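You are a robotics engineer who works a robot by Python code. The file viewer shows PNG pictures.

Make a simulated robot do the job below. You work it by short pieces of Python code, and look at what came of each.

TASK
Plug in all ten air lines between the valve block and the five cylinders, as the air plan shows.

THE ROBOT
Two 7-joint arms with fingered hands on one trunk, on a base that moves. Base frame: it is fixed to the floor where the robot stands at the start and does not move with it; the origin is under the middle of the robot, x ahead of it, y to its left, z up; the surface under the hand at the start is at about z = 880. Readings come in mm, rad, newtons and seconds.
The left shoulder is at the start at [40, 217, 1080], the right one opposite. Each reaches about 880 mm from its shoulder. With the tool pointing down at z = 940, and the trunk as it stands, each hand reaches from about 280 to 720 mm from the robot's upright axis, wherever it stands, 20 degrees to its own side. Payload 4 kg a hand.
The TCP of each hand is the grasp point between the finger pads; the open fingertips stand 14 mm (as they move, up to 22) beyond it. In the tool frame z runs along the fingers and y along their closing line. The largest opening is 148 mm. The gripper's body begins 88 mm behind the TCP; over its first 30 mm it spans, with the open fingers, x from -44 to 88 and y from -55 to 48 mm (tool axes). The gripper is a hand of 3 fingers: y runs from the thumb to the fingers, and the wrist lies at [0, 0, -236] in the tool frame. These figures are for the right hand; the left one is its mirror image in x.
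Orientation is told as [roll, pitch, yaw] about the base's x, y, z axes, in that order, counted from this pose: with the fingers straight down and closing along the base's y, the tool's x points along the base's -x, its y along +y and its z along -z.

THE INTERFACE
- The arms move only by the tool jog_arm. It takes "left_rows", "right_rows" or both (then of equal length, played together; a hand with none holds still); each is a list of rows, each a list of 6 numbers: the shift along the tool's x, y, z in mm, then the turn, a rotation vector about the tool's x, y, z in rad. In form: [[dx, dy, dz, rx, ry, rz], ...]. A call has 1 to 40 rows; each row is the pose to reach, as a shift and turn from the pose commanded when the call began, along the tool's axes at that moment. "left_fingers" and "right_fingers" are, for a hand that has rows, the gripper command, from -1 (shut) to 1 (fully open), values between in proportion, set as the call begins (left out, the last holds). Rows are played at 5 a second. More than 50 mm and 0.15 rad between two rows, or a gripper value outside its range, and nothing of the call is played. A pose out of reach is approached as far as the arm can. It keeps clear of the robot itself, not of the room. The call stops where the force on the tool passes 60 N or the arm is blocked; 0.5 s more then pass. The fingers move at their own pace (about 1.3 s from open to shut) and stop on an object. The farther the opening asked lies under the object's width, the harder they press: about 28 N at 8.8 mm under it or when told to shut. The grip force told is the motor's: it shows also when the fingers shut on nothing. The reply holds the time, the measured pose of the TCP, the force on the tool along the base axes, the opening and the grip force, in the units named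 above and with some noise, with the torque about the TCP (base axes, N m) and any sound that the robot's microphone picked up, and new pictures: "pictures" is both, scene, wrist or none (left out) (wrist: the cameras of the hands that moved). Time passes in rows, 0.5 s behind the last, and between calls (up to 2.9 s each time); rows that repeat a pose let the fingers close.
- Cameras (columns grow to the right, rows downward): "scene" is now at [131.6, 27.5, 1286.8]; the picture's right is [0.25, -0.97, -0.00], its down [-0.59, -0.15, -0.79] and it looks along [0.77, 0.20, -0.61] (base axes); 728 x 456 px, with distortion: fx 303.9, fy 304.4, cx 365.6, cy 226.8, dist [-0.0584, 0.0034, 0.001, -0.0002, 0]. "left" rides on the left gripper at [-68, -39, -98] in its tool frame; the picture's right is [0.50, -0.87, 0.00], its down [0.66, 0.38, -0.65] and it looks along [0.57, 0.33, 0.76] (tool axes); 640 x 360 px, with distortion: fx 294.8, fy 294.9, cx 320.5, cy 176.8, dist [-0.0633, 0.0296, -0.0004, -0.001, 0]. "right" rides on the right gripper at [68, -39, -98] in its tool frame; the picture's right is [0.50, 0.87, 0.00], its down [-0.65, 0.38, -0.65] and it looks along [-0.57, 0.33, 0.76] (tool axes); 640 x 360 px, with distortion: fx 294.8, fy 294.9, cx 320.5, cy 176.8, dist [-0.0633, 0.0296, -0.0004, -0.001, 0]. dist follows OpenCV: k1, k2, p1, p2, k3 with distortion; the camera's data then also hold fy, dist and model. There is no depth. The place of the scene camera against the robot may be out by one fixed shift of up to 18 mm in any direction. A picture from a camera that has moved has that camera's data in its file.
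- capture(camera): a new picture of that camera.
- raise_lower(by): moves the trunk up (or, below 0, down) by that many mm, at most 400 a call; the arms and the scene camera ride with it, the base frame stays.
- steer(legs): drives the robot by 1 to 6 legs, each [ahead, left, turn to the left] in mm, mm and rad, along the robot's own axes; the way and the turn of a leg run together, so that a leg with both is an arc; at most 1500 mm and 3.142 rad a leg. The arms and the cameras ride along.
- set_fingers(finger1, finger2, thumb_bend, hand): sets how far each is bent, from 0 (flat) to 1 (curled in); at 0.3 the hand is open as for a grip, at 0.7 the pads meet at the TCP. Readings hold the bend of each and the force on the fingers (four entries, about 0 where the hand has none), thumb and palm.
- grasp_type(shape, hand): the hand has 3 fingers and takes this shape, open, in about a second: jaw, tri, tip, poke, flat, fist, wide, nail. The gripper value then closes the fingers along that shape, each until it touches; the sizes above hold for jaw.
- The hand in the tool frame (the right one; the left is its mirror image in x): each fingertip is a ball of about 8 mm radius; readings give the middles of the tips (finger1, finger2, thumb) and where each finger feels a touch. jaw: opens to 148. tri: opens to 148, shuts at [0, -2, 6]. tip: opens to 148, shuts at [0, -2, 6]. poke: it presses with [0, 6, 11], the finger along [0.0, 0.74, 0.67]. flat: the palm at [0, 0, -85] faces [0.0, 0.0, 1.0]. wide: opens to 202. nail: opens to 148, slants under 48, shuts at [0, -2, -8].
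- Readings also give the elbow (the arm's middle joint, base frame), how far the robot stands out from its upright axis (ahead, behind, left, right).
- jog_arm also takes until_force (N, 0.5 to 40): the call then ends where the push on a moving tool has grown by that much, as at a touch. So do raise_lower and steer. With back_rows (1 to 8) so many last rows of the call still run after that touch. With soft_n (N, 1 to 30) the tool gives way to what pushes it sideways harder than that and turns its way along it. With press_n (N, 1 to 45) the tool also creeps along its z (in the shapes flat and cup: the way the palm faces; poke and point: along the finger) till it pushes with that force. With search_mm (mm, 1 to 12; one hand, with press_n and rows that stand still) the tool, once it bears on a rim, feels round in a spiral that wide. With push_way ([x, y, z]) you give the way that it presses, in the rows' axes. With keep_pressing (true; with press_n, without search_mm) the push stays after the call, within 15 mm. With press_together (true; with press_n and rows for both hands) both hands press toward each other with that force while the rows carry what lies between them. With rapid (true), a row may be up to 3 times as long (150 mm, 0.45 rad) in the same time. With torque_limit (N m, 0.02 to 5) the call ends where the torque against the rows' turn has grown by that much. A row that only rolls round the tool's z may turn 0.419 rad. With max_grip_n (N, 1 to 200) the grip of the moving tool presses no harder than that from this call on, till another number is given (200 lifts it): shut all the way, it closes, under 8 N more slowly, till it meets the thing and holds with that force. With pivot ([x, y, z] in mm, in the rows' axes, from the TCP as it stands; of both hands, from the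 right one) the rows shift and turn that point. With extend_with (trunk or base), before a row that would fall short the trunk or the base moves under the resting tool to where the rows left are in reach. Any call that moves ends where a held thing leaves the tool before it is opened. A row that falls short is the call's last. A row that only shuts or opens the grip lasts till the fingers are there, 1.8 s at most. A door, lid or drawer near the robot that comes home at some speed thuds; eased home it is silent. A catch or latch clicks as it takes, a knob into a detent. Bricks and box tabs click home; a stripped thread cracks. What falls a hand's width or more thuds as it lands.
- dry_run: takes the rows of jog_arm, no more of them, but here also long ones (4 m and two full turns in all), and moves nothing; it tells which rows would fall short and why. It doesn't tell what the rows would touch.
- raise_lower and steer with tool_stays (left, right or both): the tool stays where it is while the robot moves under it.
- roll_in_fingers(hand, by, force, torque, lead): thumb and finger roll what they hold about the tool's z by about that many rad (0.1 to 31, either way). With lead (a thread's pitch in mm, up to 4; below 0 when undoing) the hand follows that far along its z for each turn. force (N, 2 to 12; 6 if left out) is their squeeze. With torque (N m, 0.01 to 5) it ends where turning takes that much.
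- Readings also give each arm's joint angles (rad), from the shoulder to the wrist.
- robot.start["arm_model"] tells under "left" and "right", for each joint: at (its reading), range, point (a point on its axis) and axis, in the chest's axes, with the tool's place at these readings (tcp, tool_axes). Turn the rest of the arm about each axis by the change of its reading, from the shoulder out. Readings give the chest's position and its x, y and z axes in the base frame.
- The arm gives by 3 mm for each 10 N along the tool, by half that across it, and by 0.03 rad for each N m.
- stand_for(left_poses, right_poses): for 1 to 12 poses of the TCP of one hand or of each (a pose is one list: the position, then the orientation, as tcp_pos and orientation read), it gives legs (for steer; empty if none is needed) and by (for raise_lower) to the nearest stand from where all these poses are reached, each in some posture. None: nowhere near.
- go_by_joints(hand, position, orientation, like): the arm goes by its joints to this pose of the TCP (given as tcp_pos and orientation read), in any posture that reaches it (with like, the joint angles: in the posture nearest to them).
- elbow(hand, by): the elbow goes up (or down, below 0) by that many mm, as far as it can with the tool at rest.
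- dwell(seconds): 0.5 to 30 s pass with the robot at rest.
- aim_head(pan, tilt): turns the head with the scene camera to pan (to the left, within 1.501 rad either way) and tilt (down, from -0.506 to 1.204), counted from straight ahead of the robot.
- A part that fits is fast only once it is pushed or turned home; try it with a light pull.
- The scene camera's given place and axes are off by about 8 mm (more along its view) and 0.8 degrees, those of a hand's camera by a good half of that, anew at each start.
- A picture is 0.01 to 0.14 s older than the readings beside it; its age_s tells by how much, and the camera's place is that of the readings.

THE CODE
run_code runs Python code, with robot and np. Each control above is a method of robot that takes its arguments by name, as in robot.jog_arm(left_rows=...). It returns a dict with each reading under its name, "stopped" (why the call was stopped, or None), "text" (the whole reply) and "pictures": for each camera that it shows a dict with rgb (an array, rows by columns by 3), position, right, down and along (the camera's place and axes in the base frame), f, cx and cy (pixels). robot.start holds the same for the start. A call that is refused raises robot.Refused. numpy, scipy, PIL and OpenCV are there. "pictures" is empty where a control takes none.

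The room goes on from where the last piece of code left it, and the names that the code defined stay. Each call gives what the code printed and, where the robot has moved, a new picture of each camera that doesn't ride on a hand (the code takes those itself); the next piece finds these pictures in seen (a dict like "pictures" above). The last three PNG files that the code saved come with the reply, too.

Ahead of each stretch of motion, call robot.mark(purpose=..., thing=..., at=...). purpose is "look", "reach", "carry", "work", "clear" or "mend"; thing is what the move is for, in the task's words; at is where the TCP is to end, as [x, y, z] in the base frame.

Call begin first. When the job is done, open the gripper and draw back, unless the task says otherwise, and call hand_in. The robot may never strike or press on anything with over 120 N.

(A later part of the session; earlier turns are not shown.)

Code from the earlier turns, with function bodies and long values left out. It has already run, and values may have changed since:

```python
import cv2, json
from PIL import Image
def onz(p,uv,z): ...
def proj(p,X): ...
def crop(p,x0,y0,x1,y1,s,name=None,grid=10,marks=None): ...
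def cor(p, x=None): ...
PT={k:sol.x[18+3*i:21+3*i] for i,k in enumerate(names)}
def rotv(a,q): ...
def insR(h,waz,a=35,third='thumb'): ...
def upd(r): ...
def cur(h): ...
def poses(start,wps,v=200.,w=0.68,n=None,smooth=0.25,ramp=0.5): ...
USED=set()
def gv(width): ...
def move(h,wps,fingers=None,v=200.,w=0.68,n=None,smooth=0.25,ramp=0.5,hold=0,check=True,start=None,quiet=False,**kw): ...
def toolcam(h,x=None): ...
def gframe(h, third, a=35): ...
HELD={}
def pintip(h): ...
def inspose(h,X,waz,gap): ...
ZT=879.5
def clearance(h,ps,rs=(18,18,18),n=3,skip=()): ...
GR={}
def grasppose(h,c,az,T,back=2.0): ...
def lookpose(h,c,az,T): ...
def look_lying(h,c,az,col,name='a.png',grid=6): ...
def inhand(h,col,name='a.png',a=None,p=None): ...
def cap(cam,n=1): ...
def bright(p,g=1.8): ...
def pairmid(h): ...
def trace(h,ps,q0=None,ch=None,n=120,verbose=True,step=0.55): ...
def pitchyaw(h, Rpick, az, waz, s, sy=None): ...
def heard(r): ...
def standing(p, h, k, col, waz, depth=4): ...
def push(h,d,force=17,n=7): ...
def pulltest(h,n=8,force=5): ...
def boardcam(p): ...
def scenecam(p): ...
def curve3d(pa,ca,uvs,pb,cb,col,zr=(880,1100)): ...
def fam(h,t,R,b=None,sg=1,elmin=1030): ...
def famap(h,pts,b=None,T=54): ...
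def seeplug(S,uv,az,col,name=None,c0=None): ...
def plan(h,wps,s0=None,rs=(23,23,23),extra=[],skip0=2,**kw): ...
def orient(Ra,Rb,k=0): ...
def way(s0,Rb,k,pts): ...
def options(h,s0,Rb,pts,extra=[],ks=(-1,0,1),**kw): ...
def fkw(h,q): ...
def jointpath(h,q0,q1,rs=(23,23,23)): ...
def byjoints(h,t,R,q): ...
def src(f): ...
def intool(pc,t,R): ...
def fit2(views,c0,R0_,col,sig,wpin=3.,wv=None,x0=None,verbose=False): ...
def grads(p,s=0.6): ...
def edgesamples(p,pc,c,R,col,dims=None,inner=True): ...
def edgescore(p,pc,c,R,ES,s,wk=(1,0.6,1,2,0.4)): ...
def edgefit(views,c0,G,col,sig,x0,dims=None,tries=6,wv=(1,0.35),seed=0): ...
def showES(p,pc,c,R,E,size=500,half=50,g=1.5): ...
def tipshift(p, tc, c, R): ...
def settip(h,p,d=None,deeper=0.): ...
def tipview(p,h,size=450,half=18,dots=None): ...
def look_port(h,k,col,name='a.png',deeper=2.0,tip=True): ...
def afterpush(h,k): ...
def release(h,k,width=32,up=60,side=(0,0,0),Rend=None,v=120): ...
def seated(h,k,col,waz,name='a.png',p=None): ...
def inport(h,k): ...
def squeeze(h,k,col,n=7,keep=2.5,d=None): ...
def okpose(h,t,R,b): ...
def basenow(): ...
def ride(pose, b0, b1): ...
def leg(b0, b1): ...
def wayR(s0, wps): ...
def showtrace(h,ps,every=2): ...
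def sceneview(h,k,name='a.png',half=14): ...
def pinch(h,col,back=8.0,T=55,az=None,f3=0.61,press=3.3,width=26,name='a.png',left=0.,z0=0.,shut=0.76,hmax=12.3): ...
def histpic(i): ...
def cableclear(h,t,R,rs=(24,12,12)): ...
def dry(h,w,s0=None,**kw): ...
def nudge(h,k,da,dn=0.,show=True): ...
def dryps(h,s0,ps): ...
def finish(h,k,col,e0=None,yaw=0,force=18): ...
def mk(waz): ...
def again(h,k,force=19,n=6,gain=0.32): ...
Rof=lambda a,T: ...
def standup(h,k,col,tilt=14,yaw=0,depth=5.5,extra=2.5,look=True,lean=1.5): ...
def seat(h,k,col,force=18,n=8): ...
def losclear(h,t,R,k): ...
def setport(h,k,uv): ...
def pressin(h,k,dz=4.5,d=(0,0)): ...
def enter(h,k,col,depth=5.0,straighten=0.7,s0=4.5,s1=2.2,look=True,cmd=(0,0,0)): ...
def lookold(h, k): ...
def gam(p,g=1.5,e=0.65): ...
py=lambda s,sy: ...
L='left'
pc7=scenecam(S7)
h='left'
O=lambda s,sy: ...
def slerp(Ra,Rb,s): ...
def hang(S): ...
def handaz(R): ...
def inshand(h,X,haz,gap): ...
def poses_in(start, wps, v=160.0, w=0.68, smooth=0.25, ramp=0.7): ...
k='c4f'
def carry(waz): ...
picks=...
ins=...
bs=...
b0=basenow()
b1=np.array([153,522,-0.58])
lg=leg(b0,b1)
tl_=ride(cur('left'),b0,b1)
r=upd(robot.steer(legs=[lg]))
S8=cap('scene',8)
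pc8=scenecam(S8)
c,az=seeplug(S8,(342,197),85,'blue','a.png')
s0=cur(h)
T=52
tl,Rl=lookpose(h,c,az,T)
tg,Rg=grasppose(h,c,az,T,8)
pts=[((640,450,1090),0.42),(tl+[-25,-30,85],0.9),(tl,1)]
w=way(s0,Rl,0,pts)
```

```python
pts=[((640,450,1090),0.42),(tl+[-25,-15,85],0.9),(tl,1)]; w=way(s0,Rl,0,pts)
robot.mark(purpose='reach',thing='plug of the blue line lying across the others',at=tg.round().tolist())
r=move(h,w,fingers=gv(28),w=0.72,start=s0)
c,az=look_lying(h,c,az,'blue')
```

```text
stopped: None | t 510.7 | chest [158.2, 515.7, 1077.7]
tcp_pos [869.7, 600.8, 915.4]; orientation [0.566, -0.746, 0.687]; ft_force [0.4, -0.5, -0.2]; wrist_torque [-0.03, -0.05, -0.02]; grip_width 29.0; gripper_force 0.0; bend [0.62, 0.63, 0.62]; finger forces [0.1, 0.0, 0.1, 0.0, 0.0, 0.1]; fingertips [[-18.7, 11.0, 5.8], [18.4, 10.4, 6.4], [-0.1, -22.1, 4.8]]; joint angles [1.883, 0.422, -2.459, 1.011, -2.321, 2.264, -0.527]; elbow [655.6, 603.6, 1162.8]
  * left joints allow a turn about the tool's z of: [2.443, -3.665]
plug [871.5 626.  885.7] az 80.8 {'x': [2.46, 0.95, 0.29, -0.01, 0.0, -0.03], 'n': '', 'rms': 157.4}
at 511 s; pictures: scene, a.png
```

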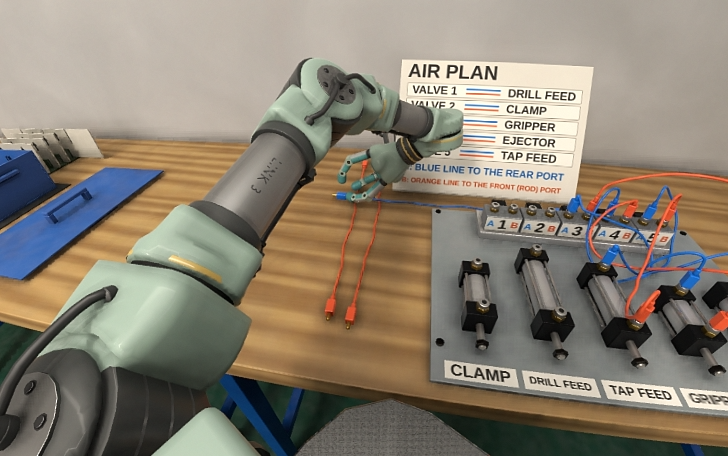

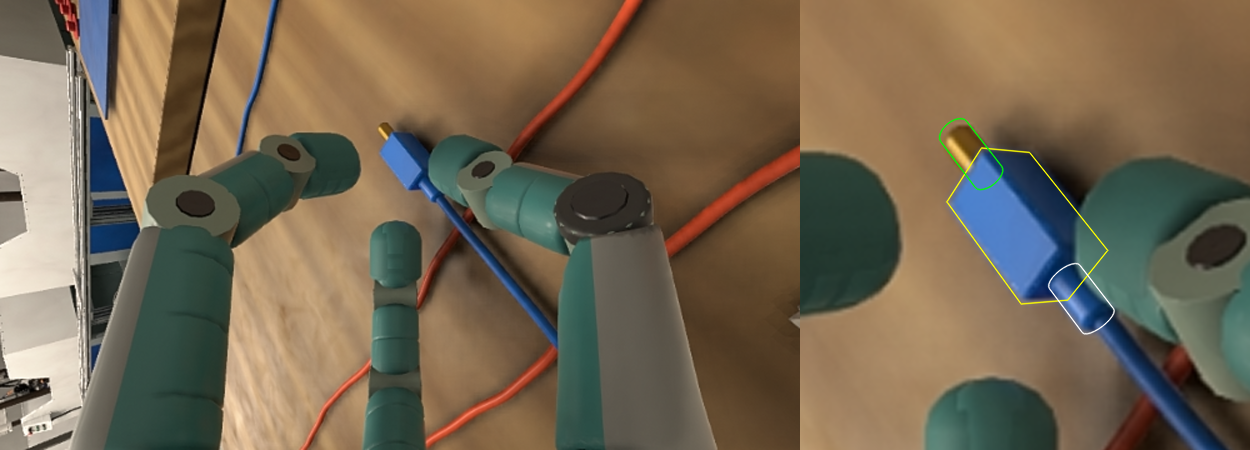

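```python
p=pinch(h,'blue',back=8,T=T,width=24,press=3.3)
if p is not None:
    s0=cur(h); k='v1A'; Rp=s0[1]; az=GR[h]['az']; ti,Ri,waz=inshand(h,PT[k],50,11); O=lambda s,sy:pitchyaw(h,Rp,az,waz,s,sy); print(waz)
    w1=wayR(s0,[(s0[0]+[0,3,30],Rp),((875,690,1090),O(0,0.5)),((872,745,1245),O(0,1))])
    ps1=poses(s0,w1,v=170); s1=ps1[-1]
    w2=wayR(s1,[((790,600,1210),O(0.3,1)),((750,400,1110),O(0.8,1)),(ti+[2,6,55],Ri),(ti,Ri)]); ps2=poses(s1,w2,v=190)
    print(len(ps1),len(ps2),clearance(h,ps1[3:]+ps2,(24,12,12))); showtrace(h,ps1+ps2,3); print(dryps(h,s0,ps1+ps2))
```

```text
down None F [0.9, 0.8, 6.0] [0.0, 0.6, 0.1, 0.0, 4.8, 0.1] tip heights [8.  9.2] [None, [24.3, 9.4, 10.3], [4.7, -19.9, 13.6]]
shut F [-0.3, 0.5, -0.1] [0.1, 8.3, 0.1, 0.1, 8.2, 0.0] [[-21.6, 13.1, 5.0], [12.4, 11.3, 5.7], [0.6, -10.2, 4.9]]
pinch in plug frame [-6.6  0.7  0.6] turn [0.02 0.01 0.  ] third [11.9 -2.1 25.1] pair gap 24.5 pin [-9.4  9.  29.7]  178.1
48.89499252252861
14 17 [(17.6, 'port v1A', 'f1', 27), (28.1, 'valves', 'f1', 27), (36.5, 'port v1B', 'th', 27)]
cost 0.72 end [ 1.8  0.5 -1.7  0.8 -1.4  1.9 -0.9] elbow [ 663.  618. 1143.] min margin 0.10 (j3) elbow z options 1060..1210
0 [870. 621. 903.] [ 1.85  0.49 -2.4   1.07 -2.41  2.25 -0.5 ] [ 663.  628. 1152.]
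3 [872. 645. 982.] [ 2.03  0.59 -2.36  1.24 -2.58  2.38 -0.69] [ 653.  674. 1202.]
6 [ 874.  682. 1071.] [ 2.28  0.68 -2.43  1.38 -2.63  2.37 -0.88] [ 626.  726. 1257.]
9 [ 874.  715. 1161.] [ 2.5   0.75 -2.44  1.41 -2.68  2.36 -1.15] [ 592.  771. 1293.]
12 [ 872.  743. 1239.] [ 2.66  0.77 -2.44  1.35 -2.67  2.3  -1.4 ] [ 563.  797. 1316.]
15 [ 858.  720. 1239.] [ 2.65  0.74 -2.39  1.33 -2.63  2.37 -1.44] [ 562.  788. 1320.]
18 [ 805.  624. 1215.] [ 2.6   0.63 -2.32  1.25 -2.3   2.44 -1.35] [ 562.  745. 1336.]
21 [ 775.  525. 1173.] [ 2.42  0.59 -2.11  1.12 -2.03  2.43 -1.2 ] [ 592.  709. 1310.]
24 [ 757.  427. 1123.] [ 2.18  0.57 -1.89  1.02 -1.72  2.23 -0.97] [ 628.  676. 1259.]
27 [ 765.  339. 1055.] [ 1.89  0.5  -1.68  0.81 -1.51  2.04 -0.93] [ 655.  629. 1184.]
30 [769. 314. 994.] [ 1.76  0.49 -1.65  0.79 -1.42  1.89 -0.91] [ 663.  618. 1143.]
every row is in reach
at 514 s; pictures: scene, a.png
```

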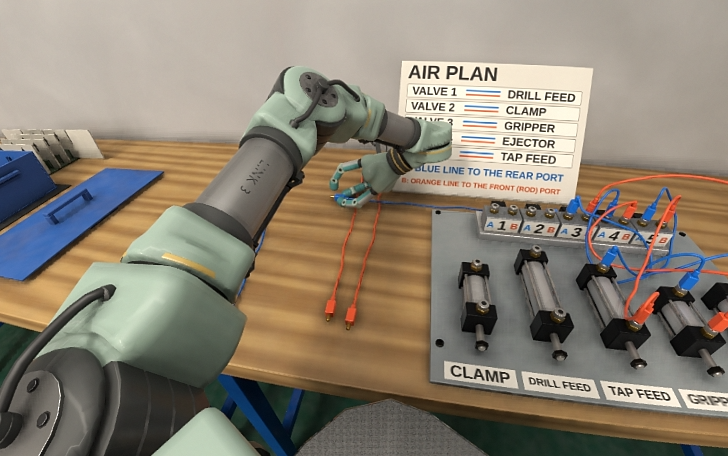

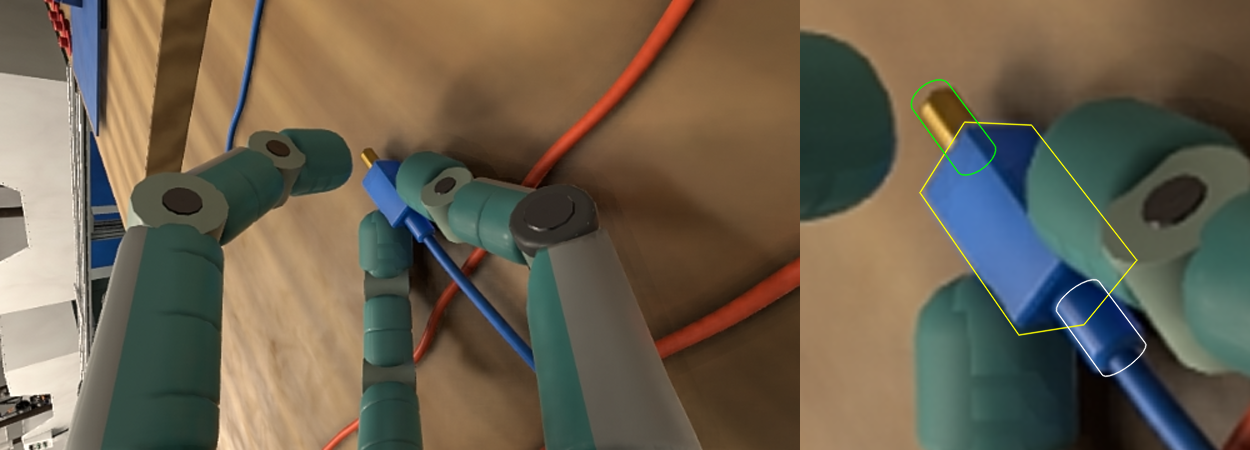

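```python
robot.mark(purpose='carry',thing='blue line to valve port 1A',at=ti.round().tolist())
r=move(h,w1,v=170,start=s0)
S=cap('scene',4); Image.fromarray(crop(bright(S,1.15),280,100,560,280,4)).save('b.png'); p=inhand(h,'blue','a.png')
```

```text
stopped: None | t 517.0 | chest [157.3, 516.5, 1078.7]
tcp_pos [870.7, 743.6, 1245.1]; orientation [0.573, -0.752, 0.098]; ft_force [-0.1, 1.0, 0.1]; wrist_torque [-0.01, -0.04, 0.01]; grip_width 16.3; gripper_force 7.8; bend [0.61, 0.66, 0.68]; finger forces [0.0, 8.0, 0.1, 0.0, 7.9, 0.1]; fingertips [[-21.6, 13.1, 5.0], [12.4, 11.3, 5.7], [0.6, -10.2, 4.9]]; joint angles [2.714, 0.738, -2.517, 1.351, -2.578, 2.238, -1.368]; elbow [551.5, 799.3, 1324.0]
  * left_touch: [-, [8.8, 5.5, 5.7], [3.5, -4.9, 5.6]]
  * left joints allow a turn about the tool's z of: [1.571, -4.538]
pinch in plug frame [-7.1  0.4  1.1] turn [ 0.06 -0.05  0.02] third [12.7 -1.8 24.6] pair gap 24.5 pin [-10.   10.5  29.3]  147.6
at 517 s; pictures: scene, b.png, a.png
```

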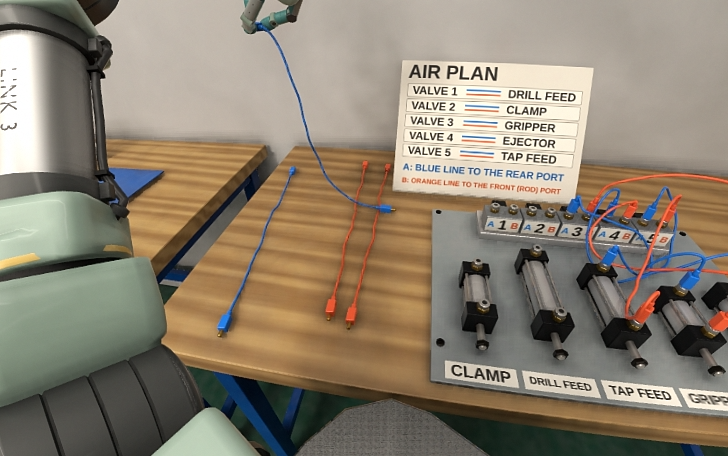

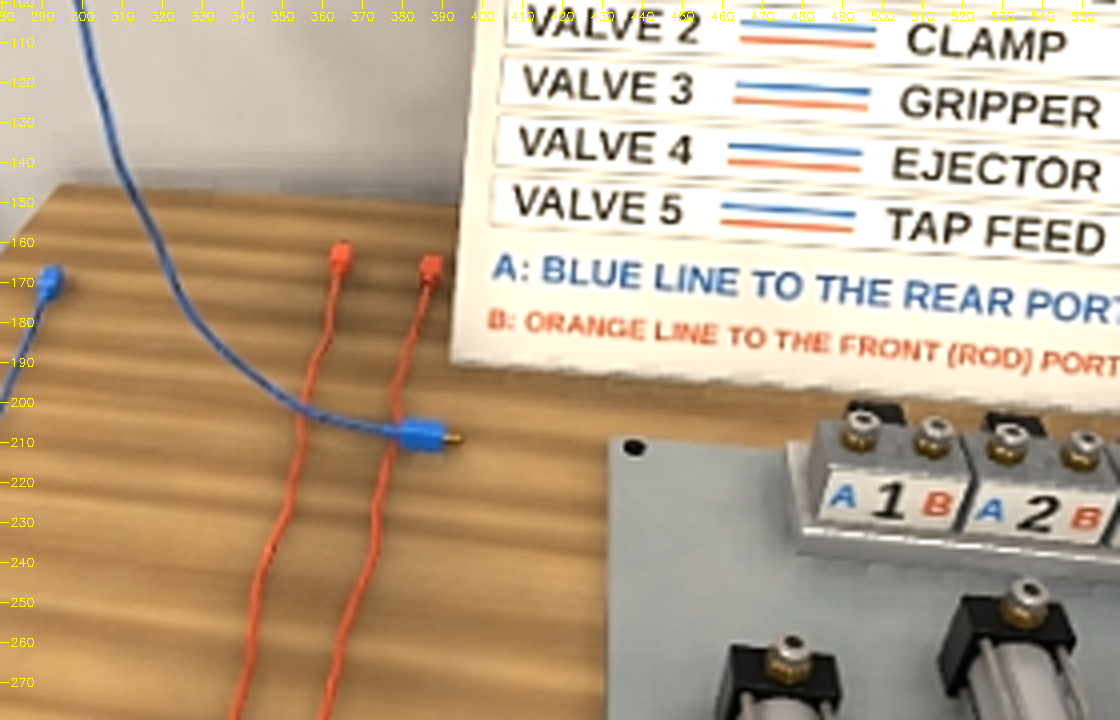

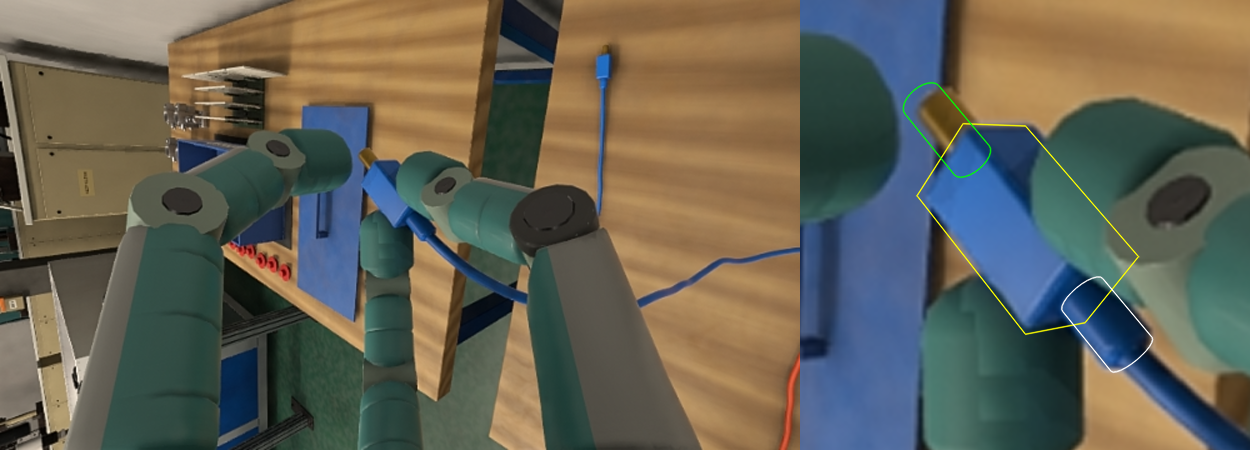

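```python
G=gframe(h,'f1',38); HELD[h]=(pairmid(h)+G@[6.6,-0.5,-0.6],G@rotv(np.array([1.,0,0]),0.03))
print(onz(pc8,(385,208),ZT+6).round())
s0=cur(h); ti,Ri,waz=inshand(h,PT[k],50,11); ti=ti+[2,0,0]
w2=wayR(s0,[((770,590,1275),O(0,1)),((672,440,1295),O(0,1)),((690,365,1220),O(0.35,1)),(ti+[-8,8,70],O(0.92,1)),(ti,Ri)]); ps2=poses(s0,w2,v=190)
print(len(ps2),clearance(h,ps2,(24,12,12))); o_=trace(h,ps2); d_=dryps(h,s0,ps2); print(d_); assert o_ is not None and d_.startswith('every')
robot.mark(purpose='carry',thing='blue line to valve port 1A',at=ti.round().tolist())
r=move(h,w2,v=190,start=s0)
look_port(h,k,'blue',deeper=0.7)
```

```text
[829. 518. 886.]
24 [(18.3, 'port v1A', 'f1', 23), (28.0, 'valves', 'f1', 23), (36.8, 'port v1B', 'th', 23)]
cost 0.54 end [ 1.8  0.5 -1.7  0.7 -1.4  1.9 -0.9] elbow [ 660.  613. 1146.] min margin 0.09 (j3) elbow z options 1064..1203
every row is in reach
stopped: None | t 522.6 | chest [158.5, 515.7, 1078.1]
tcp_pos [767.3, 313.5, 994.8]; orientation [-0.372, 0.567, 0.239]; ft_force [0.5, -0.7, 0.8]; wrist_torque [0.02, 0.01, -0.03]; grip_width 16.3; gripper_force 7.6; bend [0.61, 0.66, 0.68]; finger forces [0.0, 7.7, 0.0, 0.0, 7.6, 0.1]; fingertips [[-21.6, 13.1, 5.0], [12.4, 11.3, 5.7], [0.6, -10.2, 4.9]]; joint angles [1.648, 0.494, -1.299, 0.82, -1.77, 2.053, -0.895]; elbow [666.4, 617.5, 1113.3]
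  * left_touch: [-, [9.0, 5.8, 6.6], [2.1, -4.5, 4.8]]
  * left joints allow a turn about the tool's z of: [2.094, -4.014]
pinch in plug frame [-7.6  0.5  1.8] turn [ 0.01 -0.04  0.  ] third [12.  -2.5 25.3] pair gap 24.5 pin [-10.1   9.5  30.3]  153.4
ports {'c1r': [-0.0, 0.3], 'v1A': [-0.0, -0.1], 'v1B': [0.3, -0.3], 'v2A': [-0.1, 0.0], 'v2B': [-0.2, 0.1]} shift [ 1.4 -0.6 -0.7] [ 0.0011  0.0008 -0.001 ]
tip (-1.1, -0.9, [-1.2, 2.7]) pin - port [-1.5 -1.2 10.6] axis [ 0.02   0.034 -0.999] tilt 38.0 port seen True
at 523 s; pictures: scene, a.png
```

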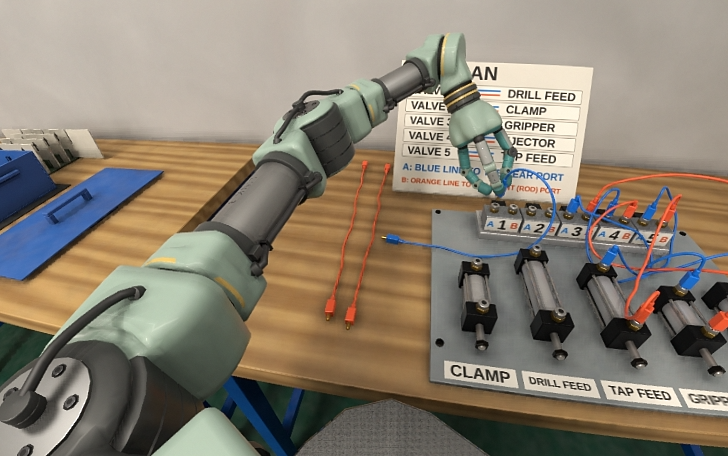

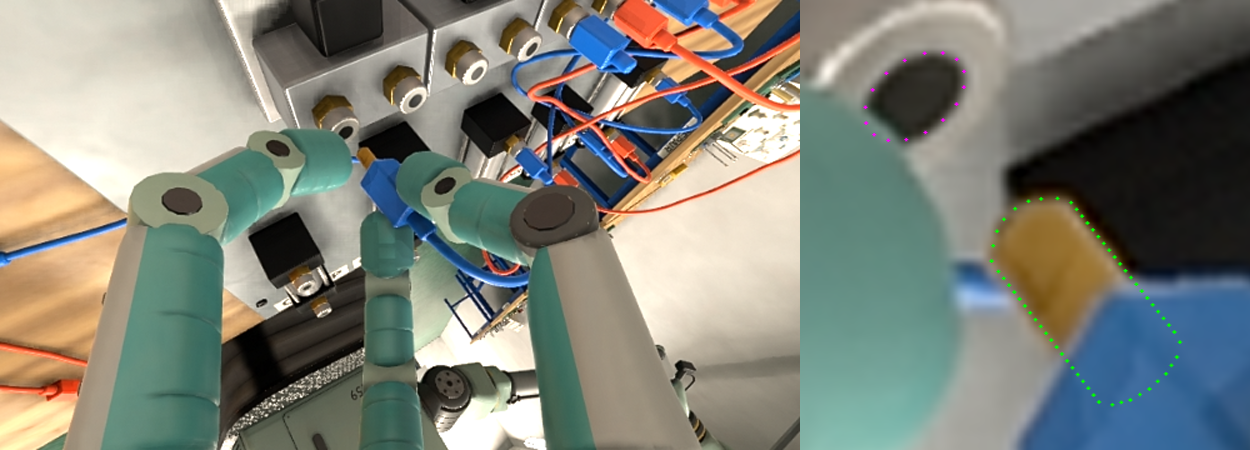

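```python
nudge(h,k,0,-0.3,show=False)
robot.mark(purpose='work',thing='blue line plug into valve port 1A',at=(GR[h]['pose'][0]-GR[h]['e']-[0,0,5]).round().tolist())
enter(h,k,'blue'); inport(h,k)
```

```text
pin - port [-1.6 -1.  10.6]
rows 12 stopped: stopped in row 12 (left hand): F [0.7, 0.3, 1.6] [0.1, 8.0, 0.1, 0.0, 8.3, 0.0] []
pinch in plug frame [-6.9  0.7  0.8] turn [ 0.01 -0.02  0.06] third [12.5 -2.7 24.4] pair gap 23.0 pin [-9.4 10.3 28.9]  143.6
ports {'c1r': [-0.0, 0.2], 'v1B': [0.5, -0.4], 'v2A': [-0.1, -0.0], 'v2B': [-0.5, 0.2]} shift [-0.3 -0.3 -1.2] [ 0.0015  0.0006 -0.002 ]
pin - port [-0.5  0.7 -3. ] axis [-0.055  0.037 -0.998] tilt 40.0 port seen False
in the port: [-0.2  0.8 -2.8] moved along the view -0.4
at 526 s; pictures: scene, a.png
```

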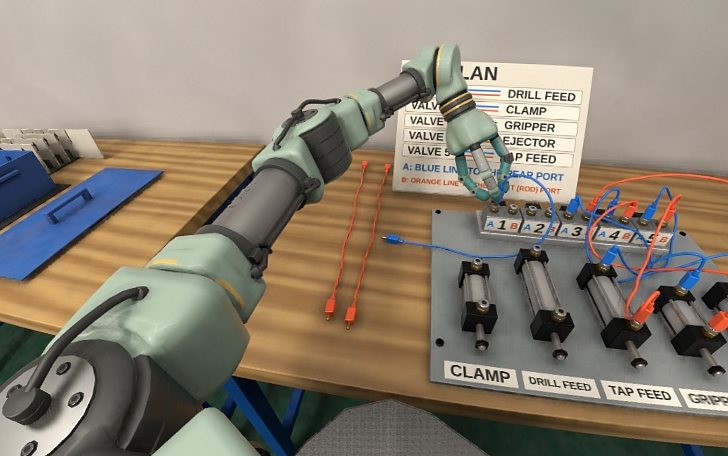

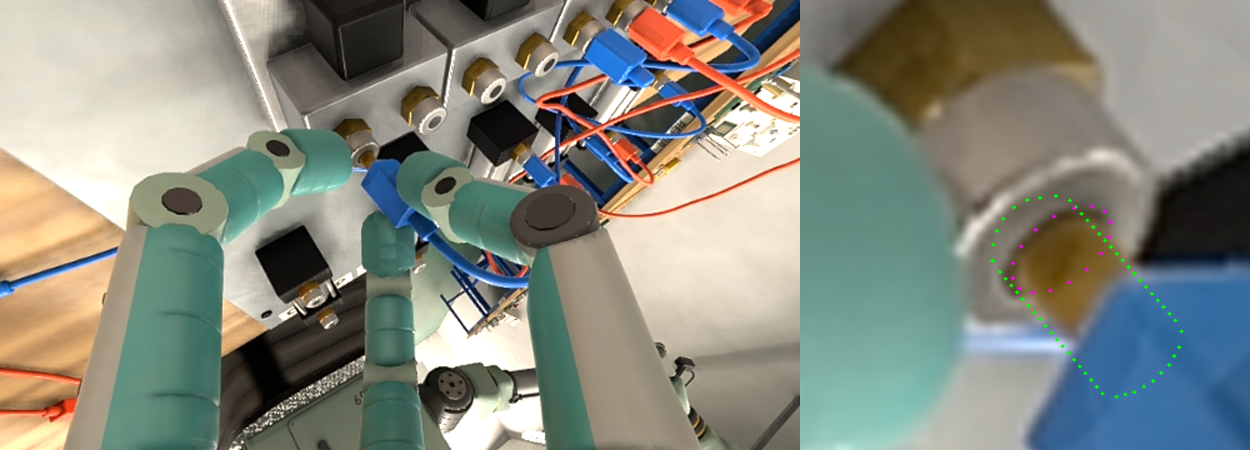

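```python
finish(h,k,'blue',e0=-2.8,force=19); print(k in USED)
```

```text
shift of the pinch [-0.6  1.5 -4.4] waz 49
stopped: None F [-1.1, -0.1, 1.2] [0.1, 6.5, 0.1, 0.1, 6.1, 0.0] []
pinch in plug frame [-6.2  0.5  3.5] turn [ 0.01 -0.07  0.02] third [ 3.2 -2.  32.6] pair gap 19.7 pin [ 1.1  3.1 34.5]  89.9
ports {'c2f': [-0.0, 0.2], 'c2r': [0.2, 0.1], 'v1B': [0.3, -0.2], 'v2A': [0.1, -0.1], 'v2B': [-0.7, 0.1]} shift [-1.1 -0.7 -0.2] [ 0.0007  0.0019 -0.0011]
pin - port [-1.   1.1 -7.2] axis [ 0.03   0.063 -0.998] tilt 14.0 port seen False
in the port: [-0.1  1.2 -6. ] moved along the view -1.4
pinch - port [-1.2 -0.5 24.2] shift [0.4 0.3] 0.0
stopped: None F [-0.6, 0.5, -2.6] [16.4, 19.5, 0.1, 0.0, 19.6, 0.1] [[-1.1, 1.4, 2.9], [10.5, 8.7, 5.1], [-0.6, -7.7, 4.7]] []
tips - port [[8.3, 6.5, 23.2], [-5.3, 9.3, 22.6], [10.6, -2.5, 22.6]] cmd [-0.1  0.9  1.4]
stopped: None t 531.9 dz -8.0 F [3.5, 0.7, 19.4] [24.6, 26.4, 0.0, 0.0, 27.7, 0.1] ['heard: snap']
tips - port [[9.4, 8.3, 16.2], [-5.0, 10.5, 14.8], [11.0, -0.5, 15.9]] cmd [ -0.1  -1.7 -10.2]
True
at 532 s; pictures: scene, a.png
```

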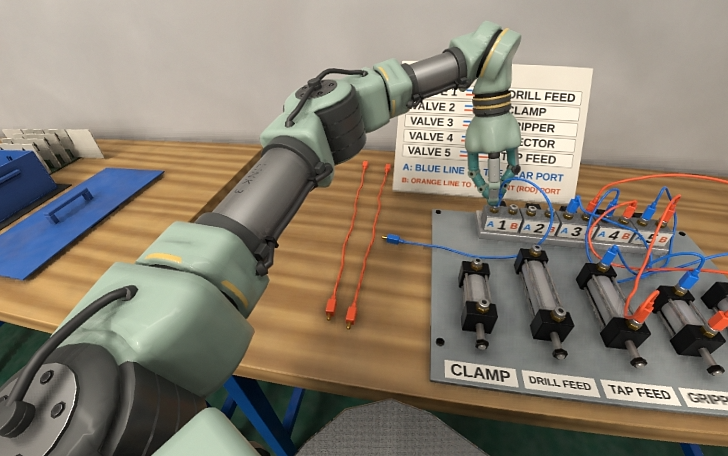

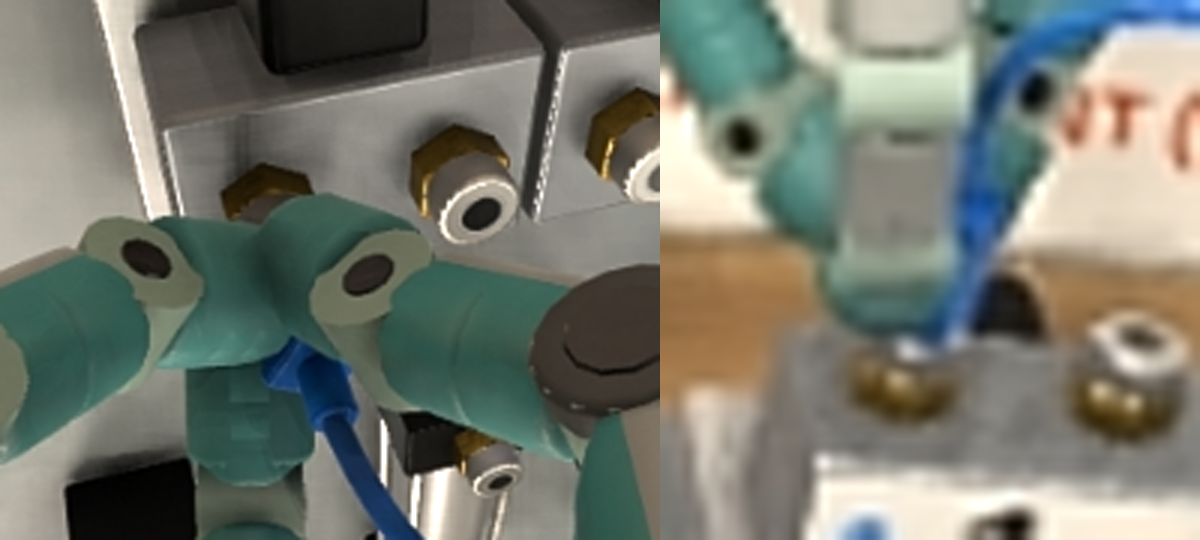

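```python
robot.mark(purpose='clear',thing='blue line plug in valve port 1A',at=[765,335,1050])
r=release(h,k,width=28,up=80,side=(0,22,0))
seated(h,k,'blue',50)
S=cap('scene',8); c,az=seeplug(S,(393,239),75,'blue','b.png')
s0=cur(h)
for T in (48,52):
    tg,Rg=grasppose(h,c,az,T,8); print(T,okpose(h,tg,Rg,None),clearance(h,[(tg,Rg)],(24,20,20),5))
```

```text
stopped: None t 534.2 F [-0.1, 0.5, -0.2] [0.1, 0.1, 0.0, 0.0, 0.0, 0.0] []
gap under the plug [-0.   0.3  0.8] {'x': [-0.8, 0.22, 0.24, -0.08, -0.01, -0.02], 'n': '', 'rms': 83.2}
plug [725.9 500.3 885.5] az 74.9 58.3
48  0.4/ 0.2 [(2.6, 'table', 'th', 0), (15.2, 'board', 'th', 0), (40.0, 'cyl1', 'palm', 0), (43.8, 'port c1r', 'palm', 0), (43.8, 'valves', 'palm', 0)]
52  0.3/ 0.2 [(2.1, 'table', 'th', 0), (11.7, 'board', 'th', 0), (33.2, 'cyl1', 'palm', 0), (38.1, 'port c1r', 'palm', 0), (39.3, 'valves', 'palm', 0)]
at 534 s; pictures: scene, a.png, b.png
```

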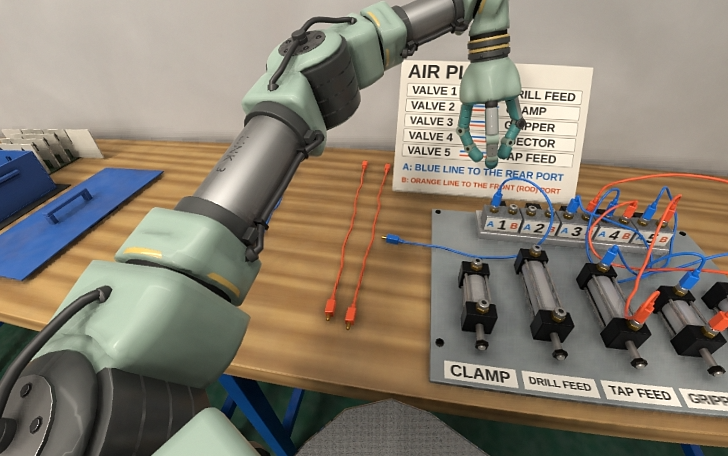

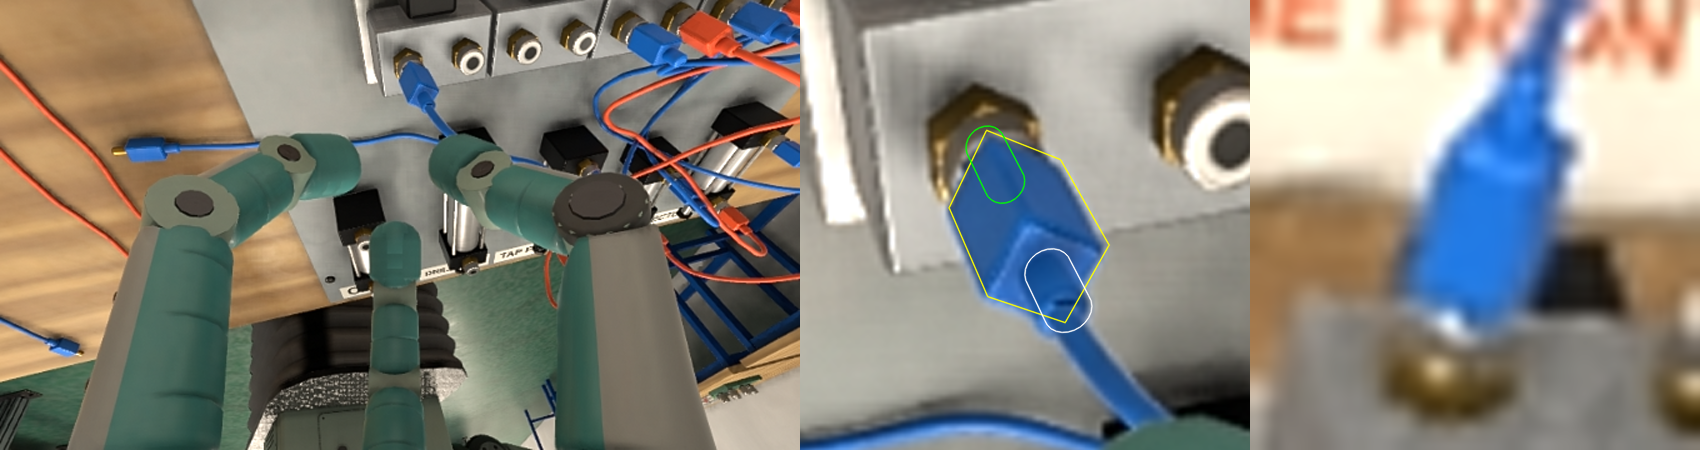

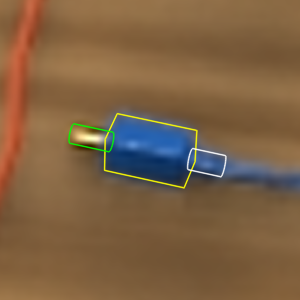

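```python
T=50; tl,Rl=lookpose(h,c,az,T); tg,Rg=grasppose(h,c,az,T,8)
pts=[(s0[0]+[-12,60,12],0.3),(tl+[-3,-18,80],0.88),(tl,1)]; w=way(s0,Rl,0,pts); ps=plan(h,w,s0,extra=[(tg,Rg)],w=0.72)
robot.mark(purpose='reach',thing='free plug of the blue line of valve 1',at=tg.round().tolist())
r=move(h,w,fingers=gv(28),w=0.72,start=s0)
c,az=look_lying(h,c,az,'blue')
```

```text
rows 12 [(1.2, 'table', 'th', 10), (12.5, 'board', 'th', 10), (36.5, 'cyl1', 'palm', 10)]
cost 0.21 end [ 1.9  0.3 -2.2  1.5 -2.4  2.5 -0.2] elbow [ 645.  572. 1167.] min margin 0.32 (j6) elbow z options 1150..1217
every row is in reach
stopped: None | t 537.1 | chest [157.4, 515.6, 1078.5]
tcp_pos [719.4, 480.7, 915.6]; orientation [0.535, -0.722, 0.572]; ft_force [-0.1, 0.9, -0.3]; wrist_torque [0.03, -0.03, -0.02]; grip_width 28.4; gripper_force 0.0; bend [0.63, 0.62, 0.62]; finger forces [0.0, 0.1, 0.0, 0.1, 0.0, 0.0]; fingertips [[-18.6, 11.2, 5.5], [18.3, 10.9, 6.0], [-0.2, -22.0, 6.4]]; joint angles [1.922, 0.302, -2.208, 1.494, -2.386, 2.531, -0.225]; elbow [638.1, 562.1, 1186.1]
  * left joints allow a turn about the tool's z of: [2.967, -3.491]
plug [724.5 502.4 885.6] az 73.8 {'x': [1.71, 1.89, 0.23, -0.01, 0.01, -0.02], 'n': '', 'rms': 186.6}
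at 537 s; pictures: scene, a.png
```

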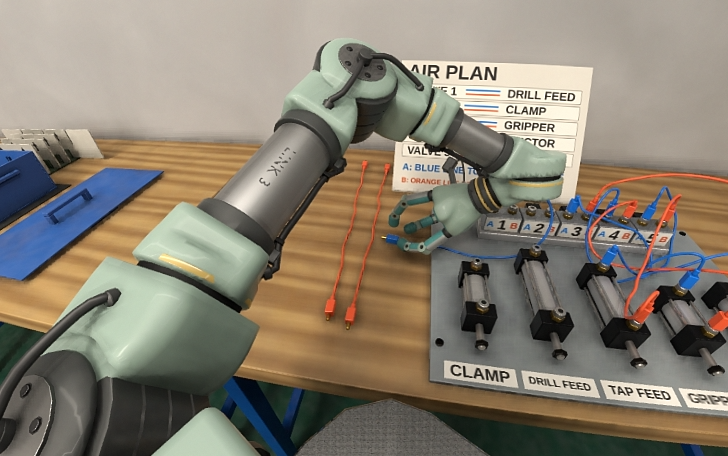

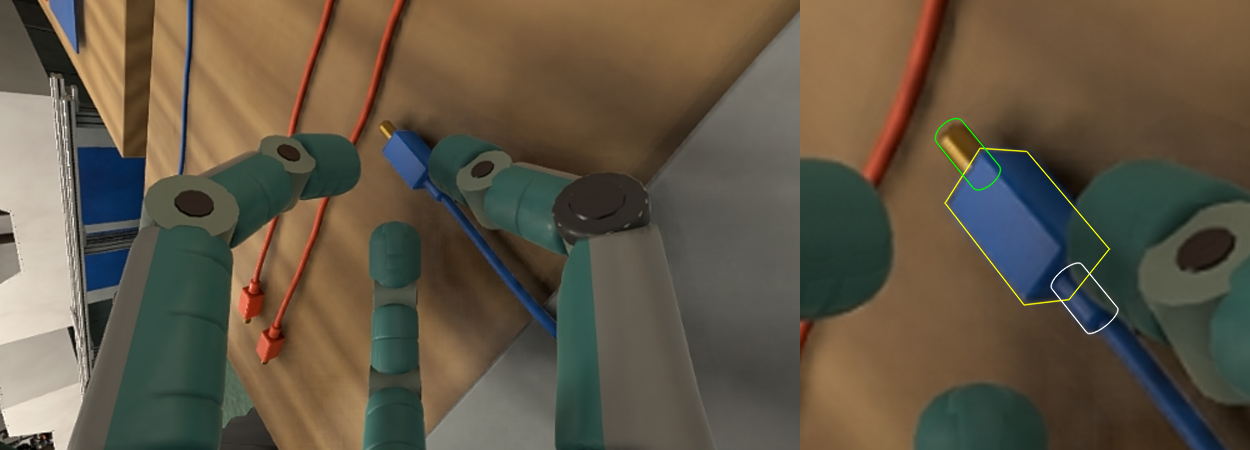

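```python
p=pinch(h,'blue',back=8,T=T,width=24,press=3.0,shut=0.775)
if p is not None:
    s0=cur(h); k='c2r'; Rp=s0[1]; az=GR[h]['az']
    def carry(waz):
        ti,Ri=inspose(h,PT[k],waz,11); O=lambda s,sy:pitchyaw(h,Rp,az,waz,s,sy)
        return wayR(s0,[(s0[0]+[2,6,30],Rp),((715,585,1060),O(0.25,0.25)),((630,500,1090),O(0.7,0.75)),((625,350,1050),O(1,1)),(ti+[-3,12,32],Ri),(ti,Ri)])
    for waz in (170,190,210):
        w=carry(waz); ps=poses(s0,w,w=0.72); print(waz,len(ps),clearance(h,ps[3:],(24,12,12))); trace(h,ps); print(dryps(h,s0,ps))
    print([round(np.linalg.norm(p_+[0,0,12]-PT['v1A']-[0,0,34])) for p_,_ in ps])
```

```text
down None F [2.3, 0.4, 6.8] [0.0, 1.6, 0.1, 0.1, 5.2, 0.0] tip heights [8.5 9. ] [None, [24.2, 10.0, 11.4], [5.1, -20.1, 14.7]]
shut F [0.3, -0.3, -0.2] [0.0, 7.8, 0.0, 0.1, 8.4, 0.0] [[-21.0, 11.8, 6.2], [11.5, 11.2, 5.4], [0.4, -10.3, 6.3]]
pinch in plug frame [-6.7  0.1  1.2] turn [ 0.05  0.05 -0.01] third [11.  -2.3 24.4] pair gap 24.2 pin [-9.2  8.9 30.9]  161.6
170 22 [(20.4, 'port c2r', 'f1', 18), (29.4, 'cyl2', 'f1', 18), (50.5, 'port c2f', 'f1', 18)]
cost 0.84 end [ 1.9  0.3 -1.7  1.8 -2.6  2.1  2.3] elbow [ 626.  541. 1195.] min margin 0.26 (j5) elbow z options 1160..1359
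every row is in reach
190 23 [(20.4, 'port c2r', 'f1', 19), (29.4, 'cyl2', 'f1', 19), (53.3, 'port c2f', 'f1', 19)]
cost 0.86 end [ 1.9  0.1 -1.8  1.6 -2.5  2.3  2.4] elbow [ 600.  499. 1207.] min margin 0.30 (j3) elbow z options 1176..1335
every row is in reach
210 25 [(19.3, 'port c2r', 'f1', 21), (29.4, 'cyl2', 'f1', 21), (50.4, 'plug c3r', 'f1', 21)]
cost 0.86 end [ 2.  -0.  -1.9  1.3 -2.5  2.4  2.5] elbow [ 572.  462. 1211.] min margin 0.31 (j3) elbow z options 1186..1302
every row is in reach
[205, 207, 219, 236, 255, 273, 282, 282, 279, 274, 270, 267, 264, 261, 258, 251, 236, 216, 197, 178, 158, 141, 129, 126, 126]
at 540 s; pictures: scene, a.png
```

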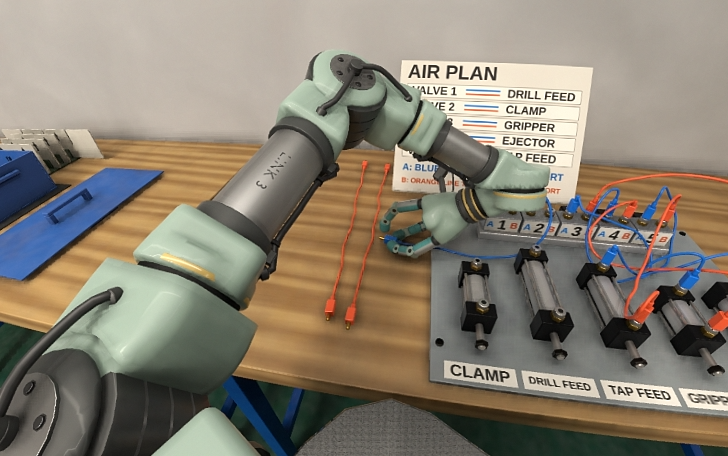

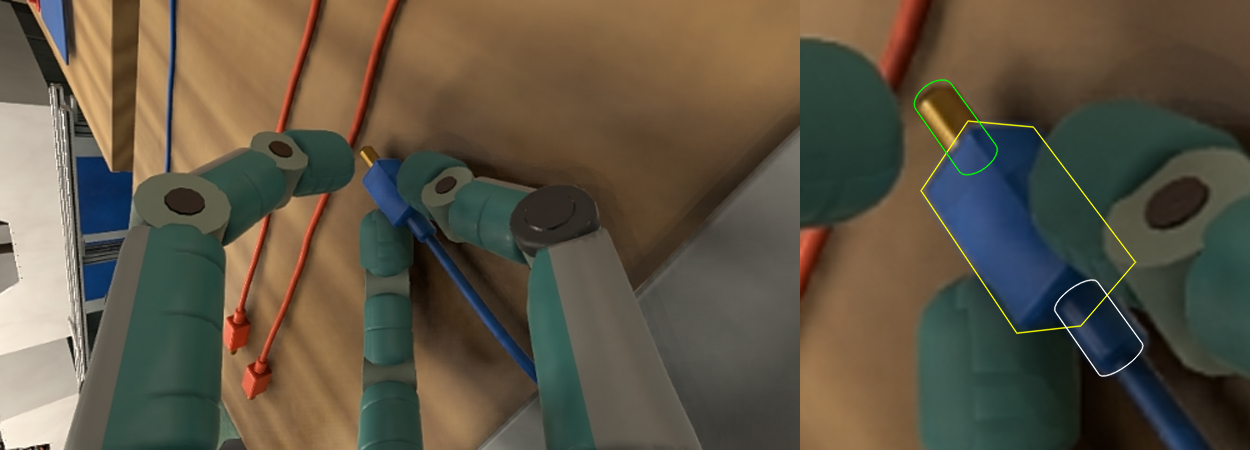

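```python
def carry(waz):
    ti,Ri=inspose(h,PT[k],waz,11); O=lambda s,sy:pitchyaw(h,Rp,az,waz,s,sy)
    return wayR(s0,[(s0[0]+[2,8,30],Rp),((720,635,1060),O(0.2,0.22)),((635,520,1085),O(0.7,0.75)),((630,350,1045),O(1,1)),(ti+[-3,12,30],Ri),(ti,Ri)])
waz=205; w=carry(waz); ps=poses(s0,w,w=0.72); print(len(ps),max(np.linalg.norm(p_+[0,0,12]-PT['v1A']-[0,0,34]) for p_,_ in ps),clearance(h,ps[3:],(24,12,12)))
robot.mark(purpose='carry',thing='blue line plug to the rear port of DRILL FEED',at=w[-1][0].round().tolist())
r=move(h,w,w=0.72,start=s0)
look_port(h,k,'blue',deeper=0.7)
```

```text
25 325.12773644137303 [(19.5, 'port c2r', 'f1', 21), (29.4, 'cyl2', 'f1', 21), (56.8, 'plug c3r', 'f1', 21)]
stopped: None | t 545.7 | chest [156.7, 513.3, 1079.0]
tcp_pos [643.6, 263.5, 986.4]; orientation [-0.35, 0.55, 3.002]; ft_force [-0.3, -0.5, -0.3]; wrist_torque [-0.02, -0.03, 0.01]; grip_width 15.4; gripper_force 7.3; bend [0.61, 0.66, 0.68]; finger forces [0.0, 7.7, 0.0, 0.0, 7.6, 0.0]; fingertips [[-21.0, 11.8, 6.2], [11.5, 11.2, 5.4], [0.4, -10.3, 6.3]]; joint angles [1.977, 0.016, -1.845, 1.433, -2.442, 2.335, 2.545]; elbow [580.1, 473.4, 1215.8]
  * left_touch: [-, [9.5, 6.0, 5.3], [3.2, -5.2, 5.8]]
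  * left joints allow a turn about the tool's z of: [5.76, -0.698]
pinch in plug frame [-6.5  0.6  1.5] turn [0.02 0.03 0.02] third [11.7 -2.9 24.1] pair gap 24.2 pin [-9.3  9.2 30.5]  193.6
ports {'c2r': [-0.1, 0.0]} shift [-0.7 -1.6 -0.4] [-0.0003  0.0002 -0.    ]
tip (-0.3, -0.1, [-0.4, 6.2]) pin - port [-0.5 -2.5  9.6] axis [-0.015 -0.037 -0.999] tilt 37.0 port seen True
at 546 s; pictures: scene, a.png
```

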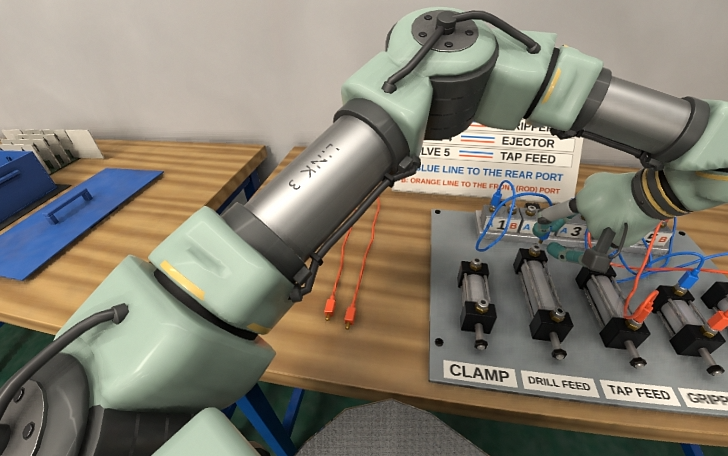

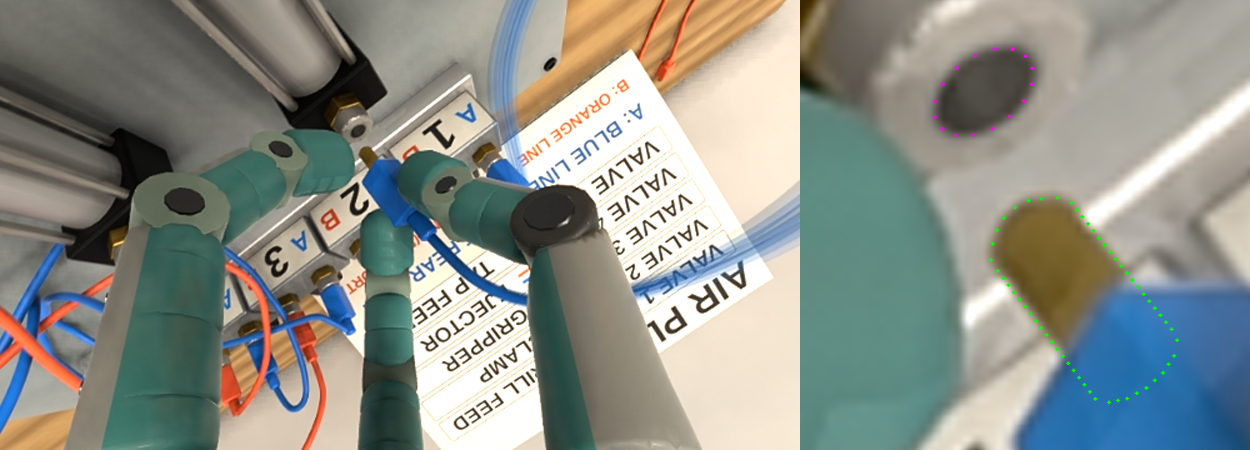

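```python
robot.mark(purpose='work',thing='blue line plug into the rear port of DRILL FEED',at=(GR[h]['pose'][0]-GR[h]['e']-[0,0,5]).round().tolist())
enter(h,k,'blue'); inport(h,k)
```

```text
rows 11 stopped: stopped in row 11 (left hand): F [-0.3, -0.7, 1.5] [0.0, 7.4, 0.1, 0.0, 7.4, 0.0] []
pinch in plug frame [-5.8  0.3 -0.1] turn [-0.    0.09  0.05] third [10.9 -3.8 24.5] pair gap 23.1 pin [-7.6  9.1 30.5]  153.5
ports {} shift [0. 0. 0.] [0. 0. 0.]
pin - port [ 3.3 -0.1 -2.7] axis [ 0.07  -0.008 -0.998] tilt 38.0 port seen False
in the port: [ 0.   0.3 -0.4] moved along the view -4.0
at 549 s; pictures: scene, a.png
```

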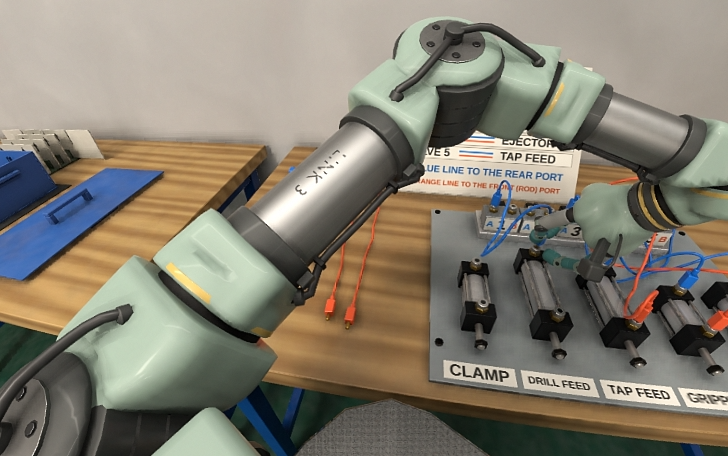

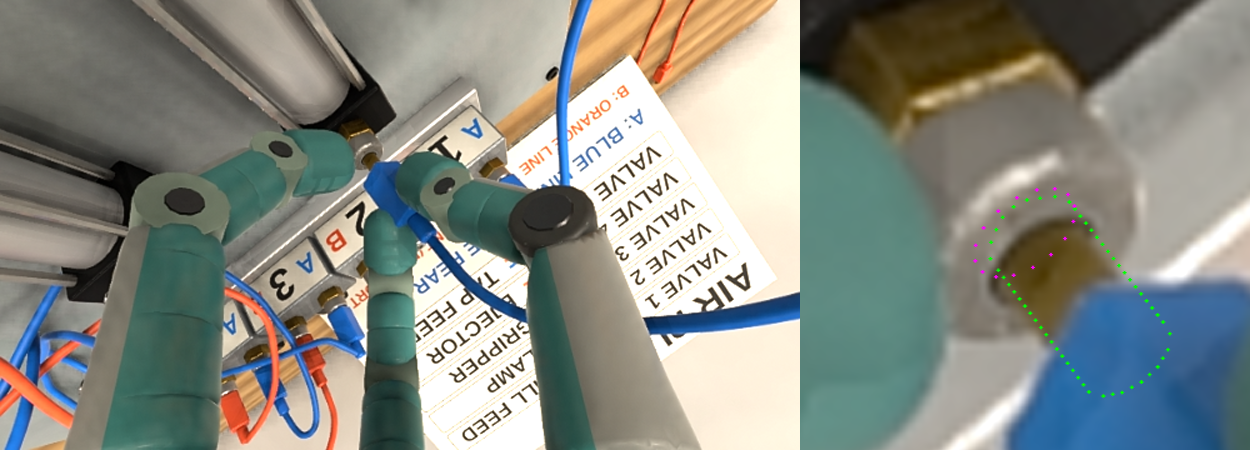

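```python
uv=proj(toolcam(h),pintip(h))+np.array([18,42])/8.65
setport(h,k,uv); nudge(h,k,0,-1.4,show=False); inport(h,k)
finish(h,k,'blue',e0=-3.0,force=19); print(k in USED)
```

```text
ports {'c2r': [-0.1, -0.1]} shift [-1.1  0.5 -1.8] [0.0001 0.0002 0.    ]
pin - port [-1.   0.8 -2.2]
pin - port [-1.1  0.1 -2.2]
in the port: [-0.  -0.1 -3. ] moved along the view 1.4
shift of the pinch [ 0.7 -0.8 -4.2] waz -152
stopped: None F [-0.3, 0.9, 0.4] [0.1, 5.6, 0.0, 0.1, 5.6, 0.0] []
pinch in plug frame [-5.9  0.2  2.1] turn [-0.01 -0.06 -0.  ] third [ 4.3 -2.7 29.2] pair gap 18.4 pin [-0.8  2.8 33.5]  91.9
ports {'v1B': [-0.2, -0.1]} shift [-0.9 -1.3 -1.4] [-0.0002  0.0009 -0.0006]
pin - port [ 1.4 -0.8 -7.5] axis [-0.05  -0.025 -0.998] tilt 14.0 port seen False
in the port: [-0.1 -0.3 -5.5] moved along the view -2.6
pinch - port [ 1.6 -0.  23.6] shift [-0.9  0.2] 0.0
stopped: None F [-0.6, -1.3, -2.3] [13.8, 17.0, 0.0, 0.1, 14.7, 0.0] [[-2.7, 1.5, 4.4], [11.9, 6.9, 5.5], [0.2, -7.1, 4.9]] []
tips - port [[-10.2, -2.2, 21.3], [4.1, -8.2, 22.6], [-7.0, 6.2, 22.5]] cmd [-0.   1.8  0.9]
stopped: None t 555.5 dz -20.8 F [-11.0, -2.5, 5.4] [0.0, 0.0, 0.0, 0.1, 0.1, 0.0] []
tips - port [[-11.6, -2.7, 7.0], [-17.2, -13.3, -0.2], [-14.5, 5.6, 1.7]] cmd [ 5.7  1.1 -2.3]
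False
at 556 s; pictures: scene, a.png
```

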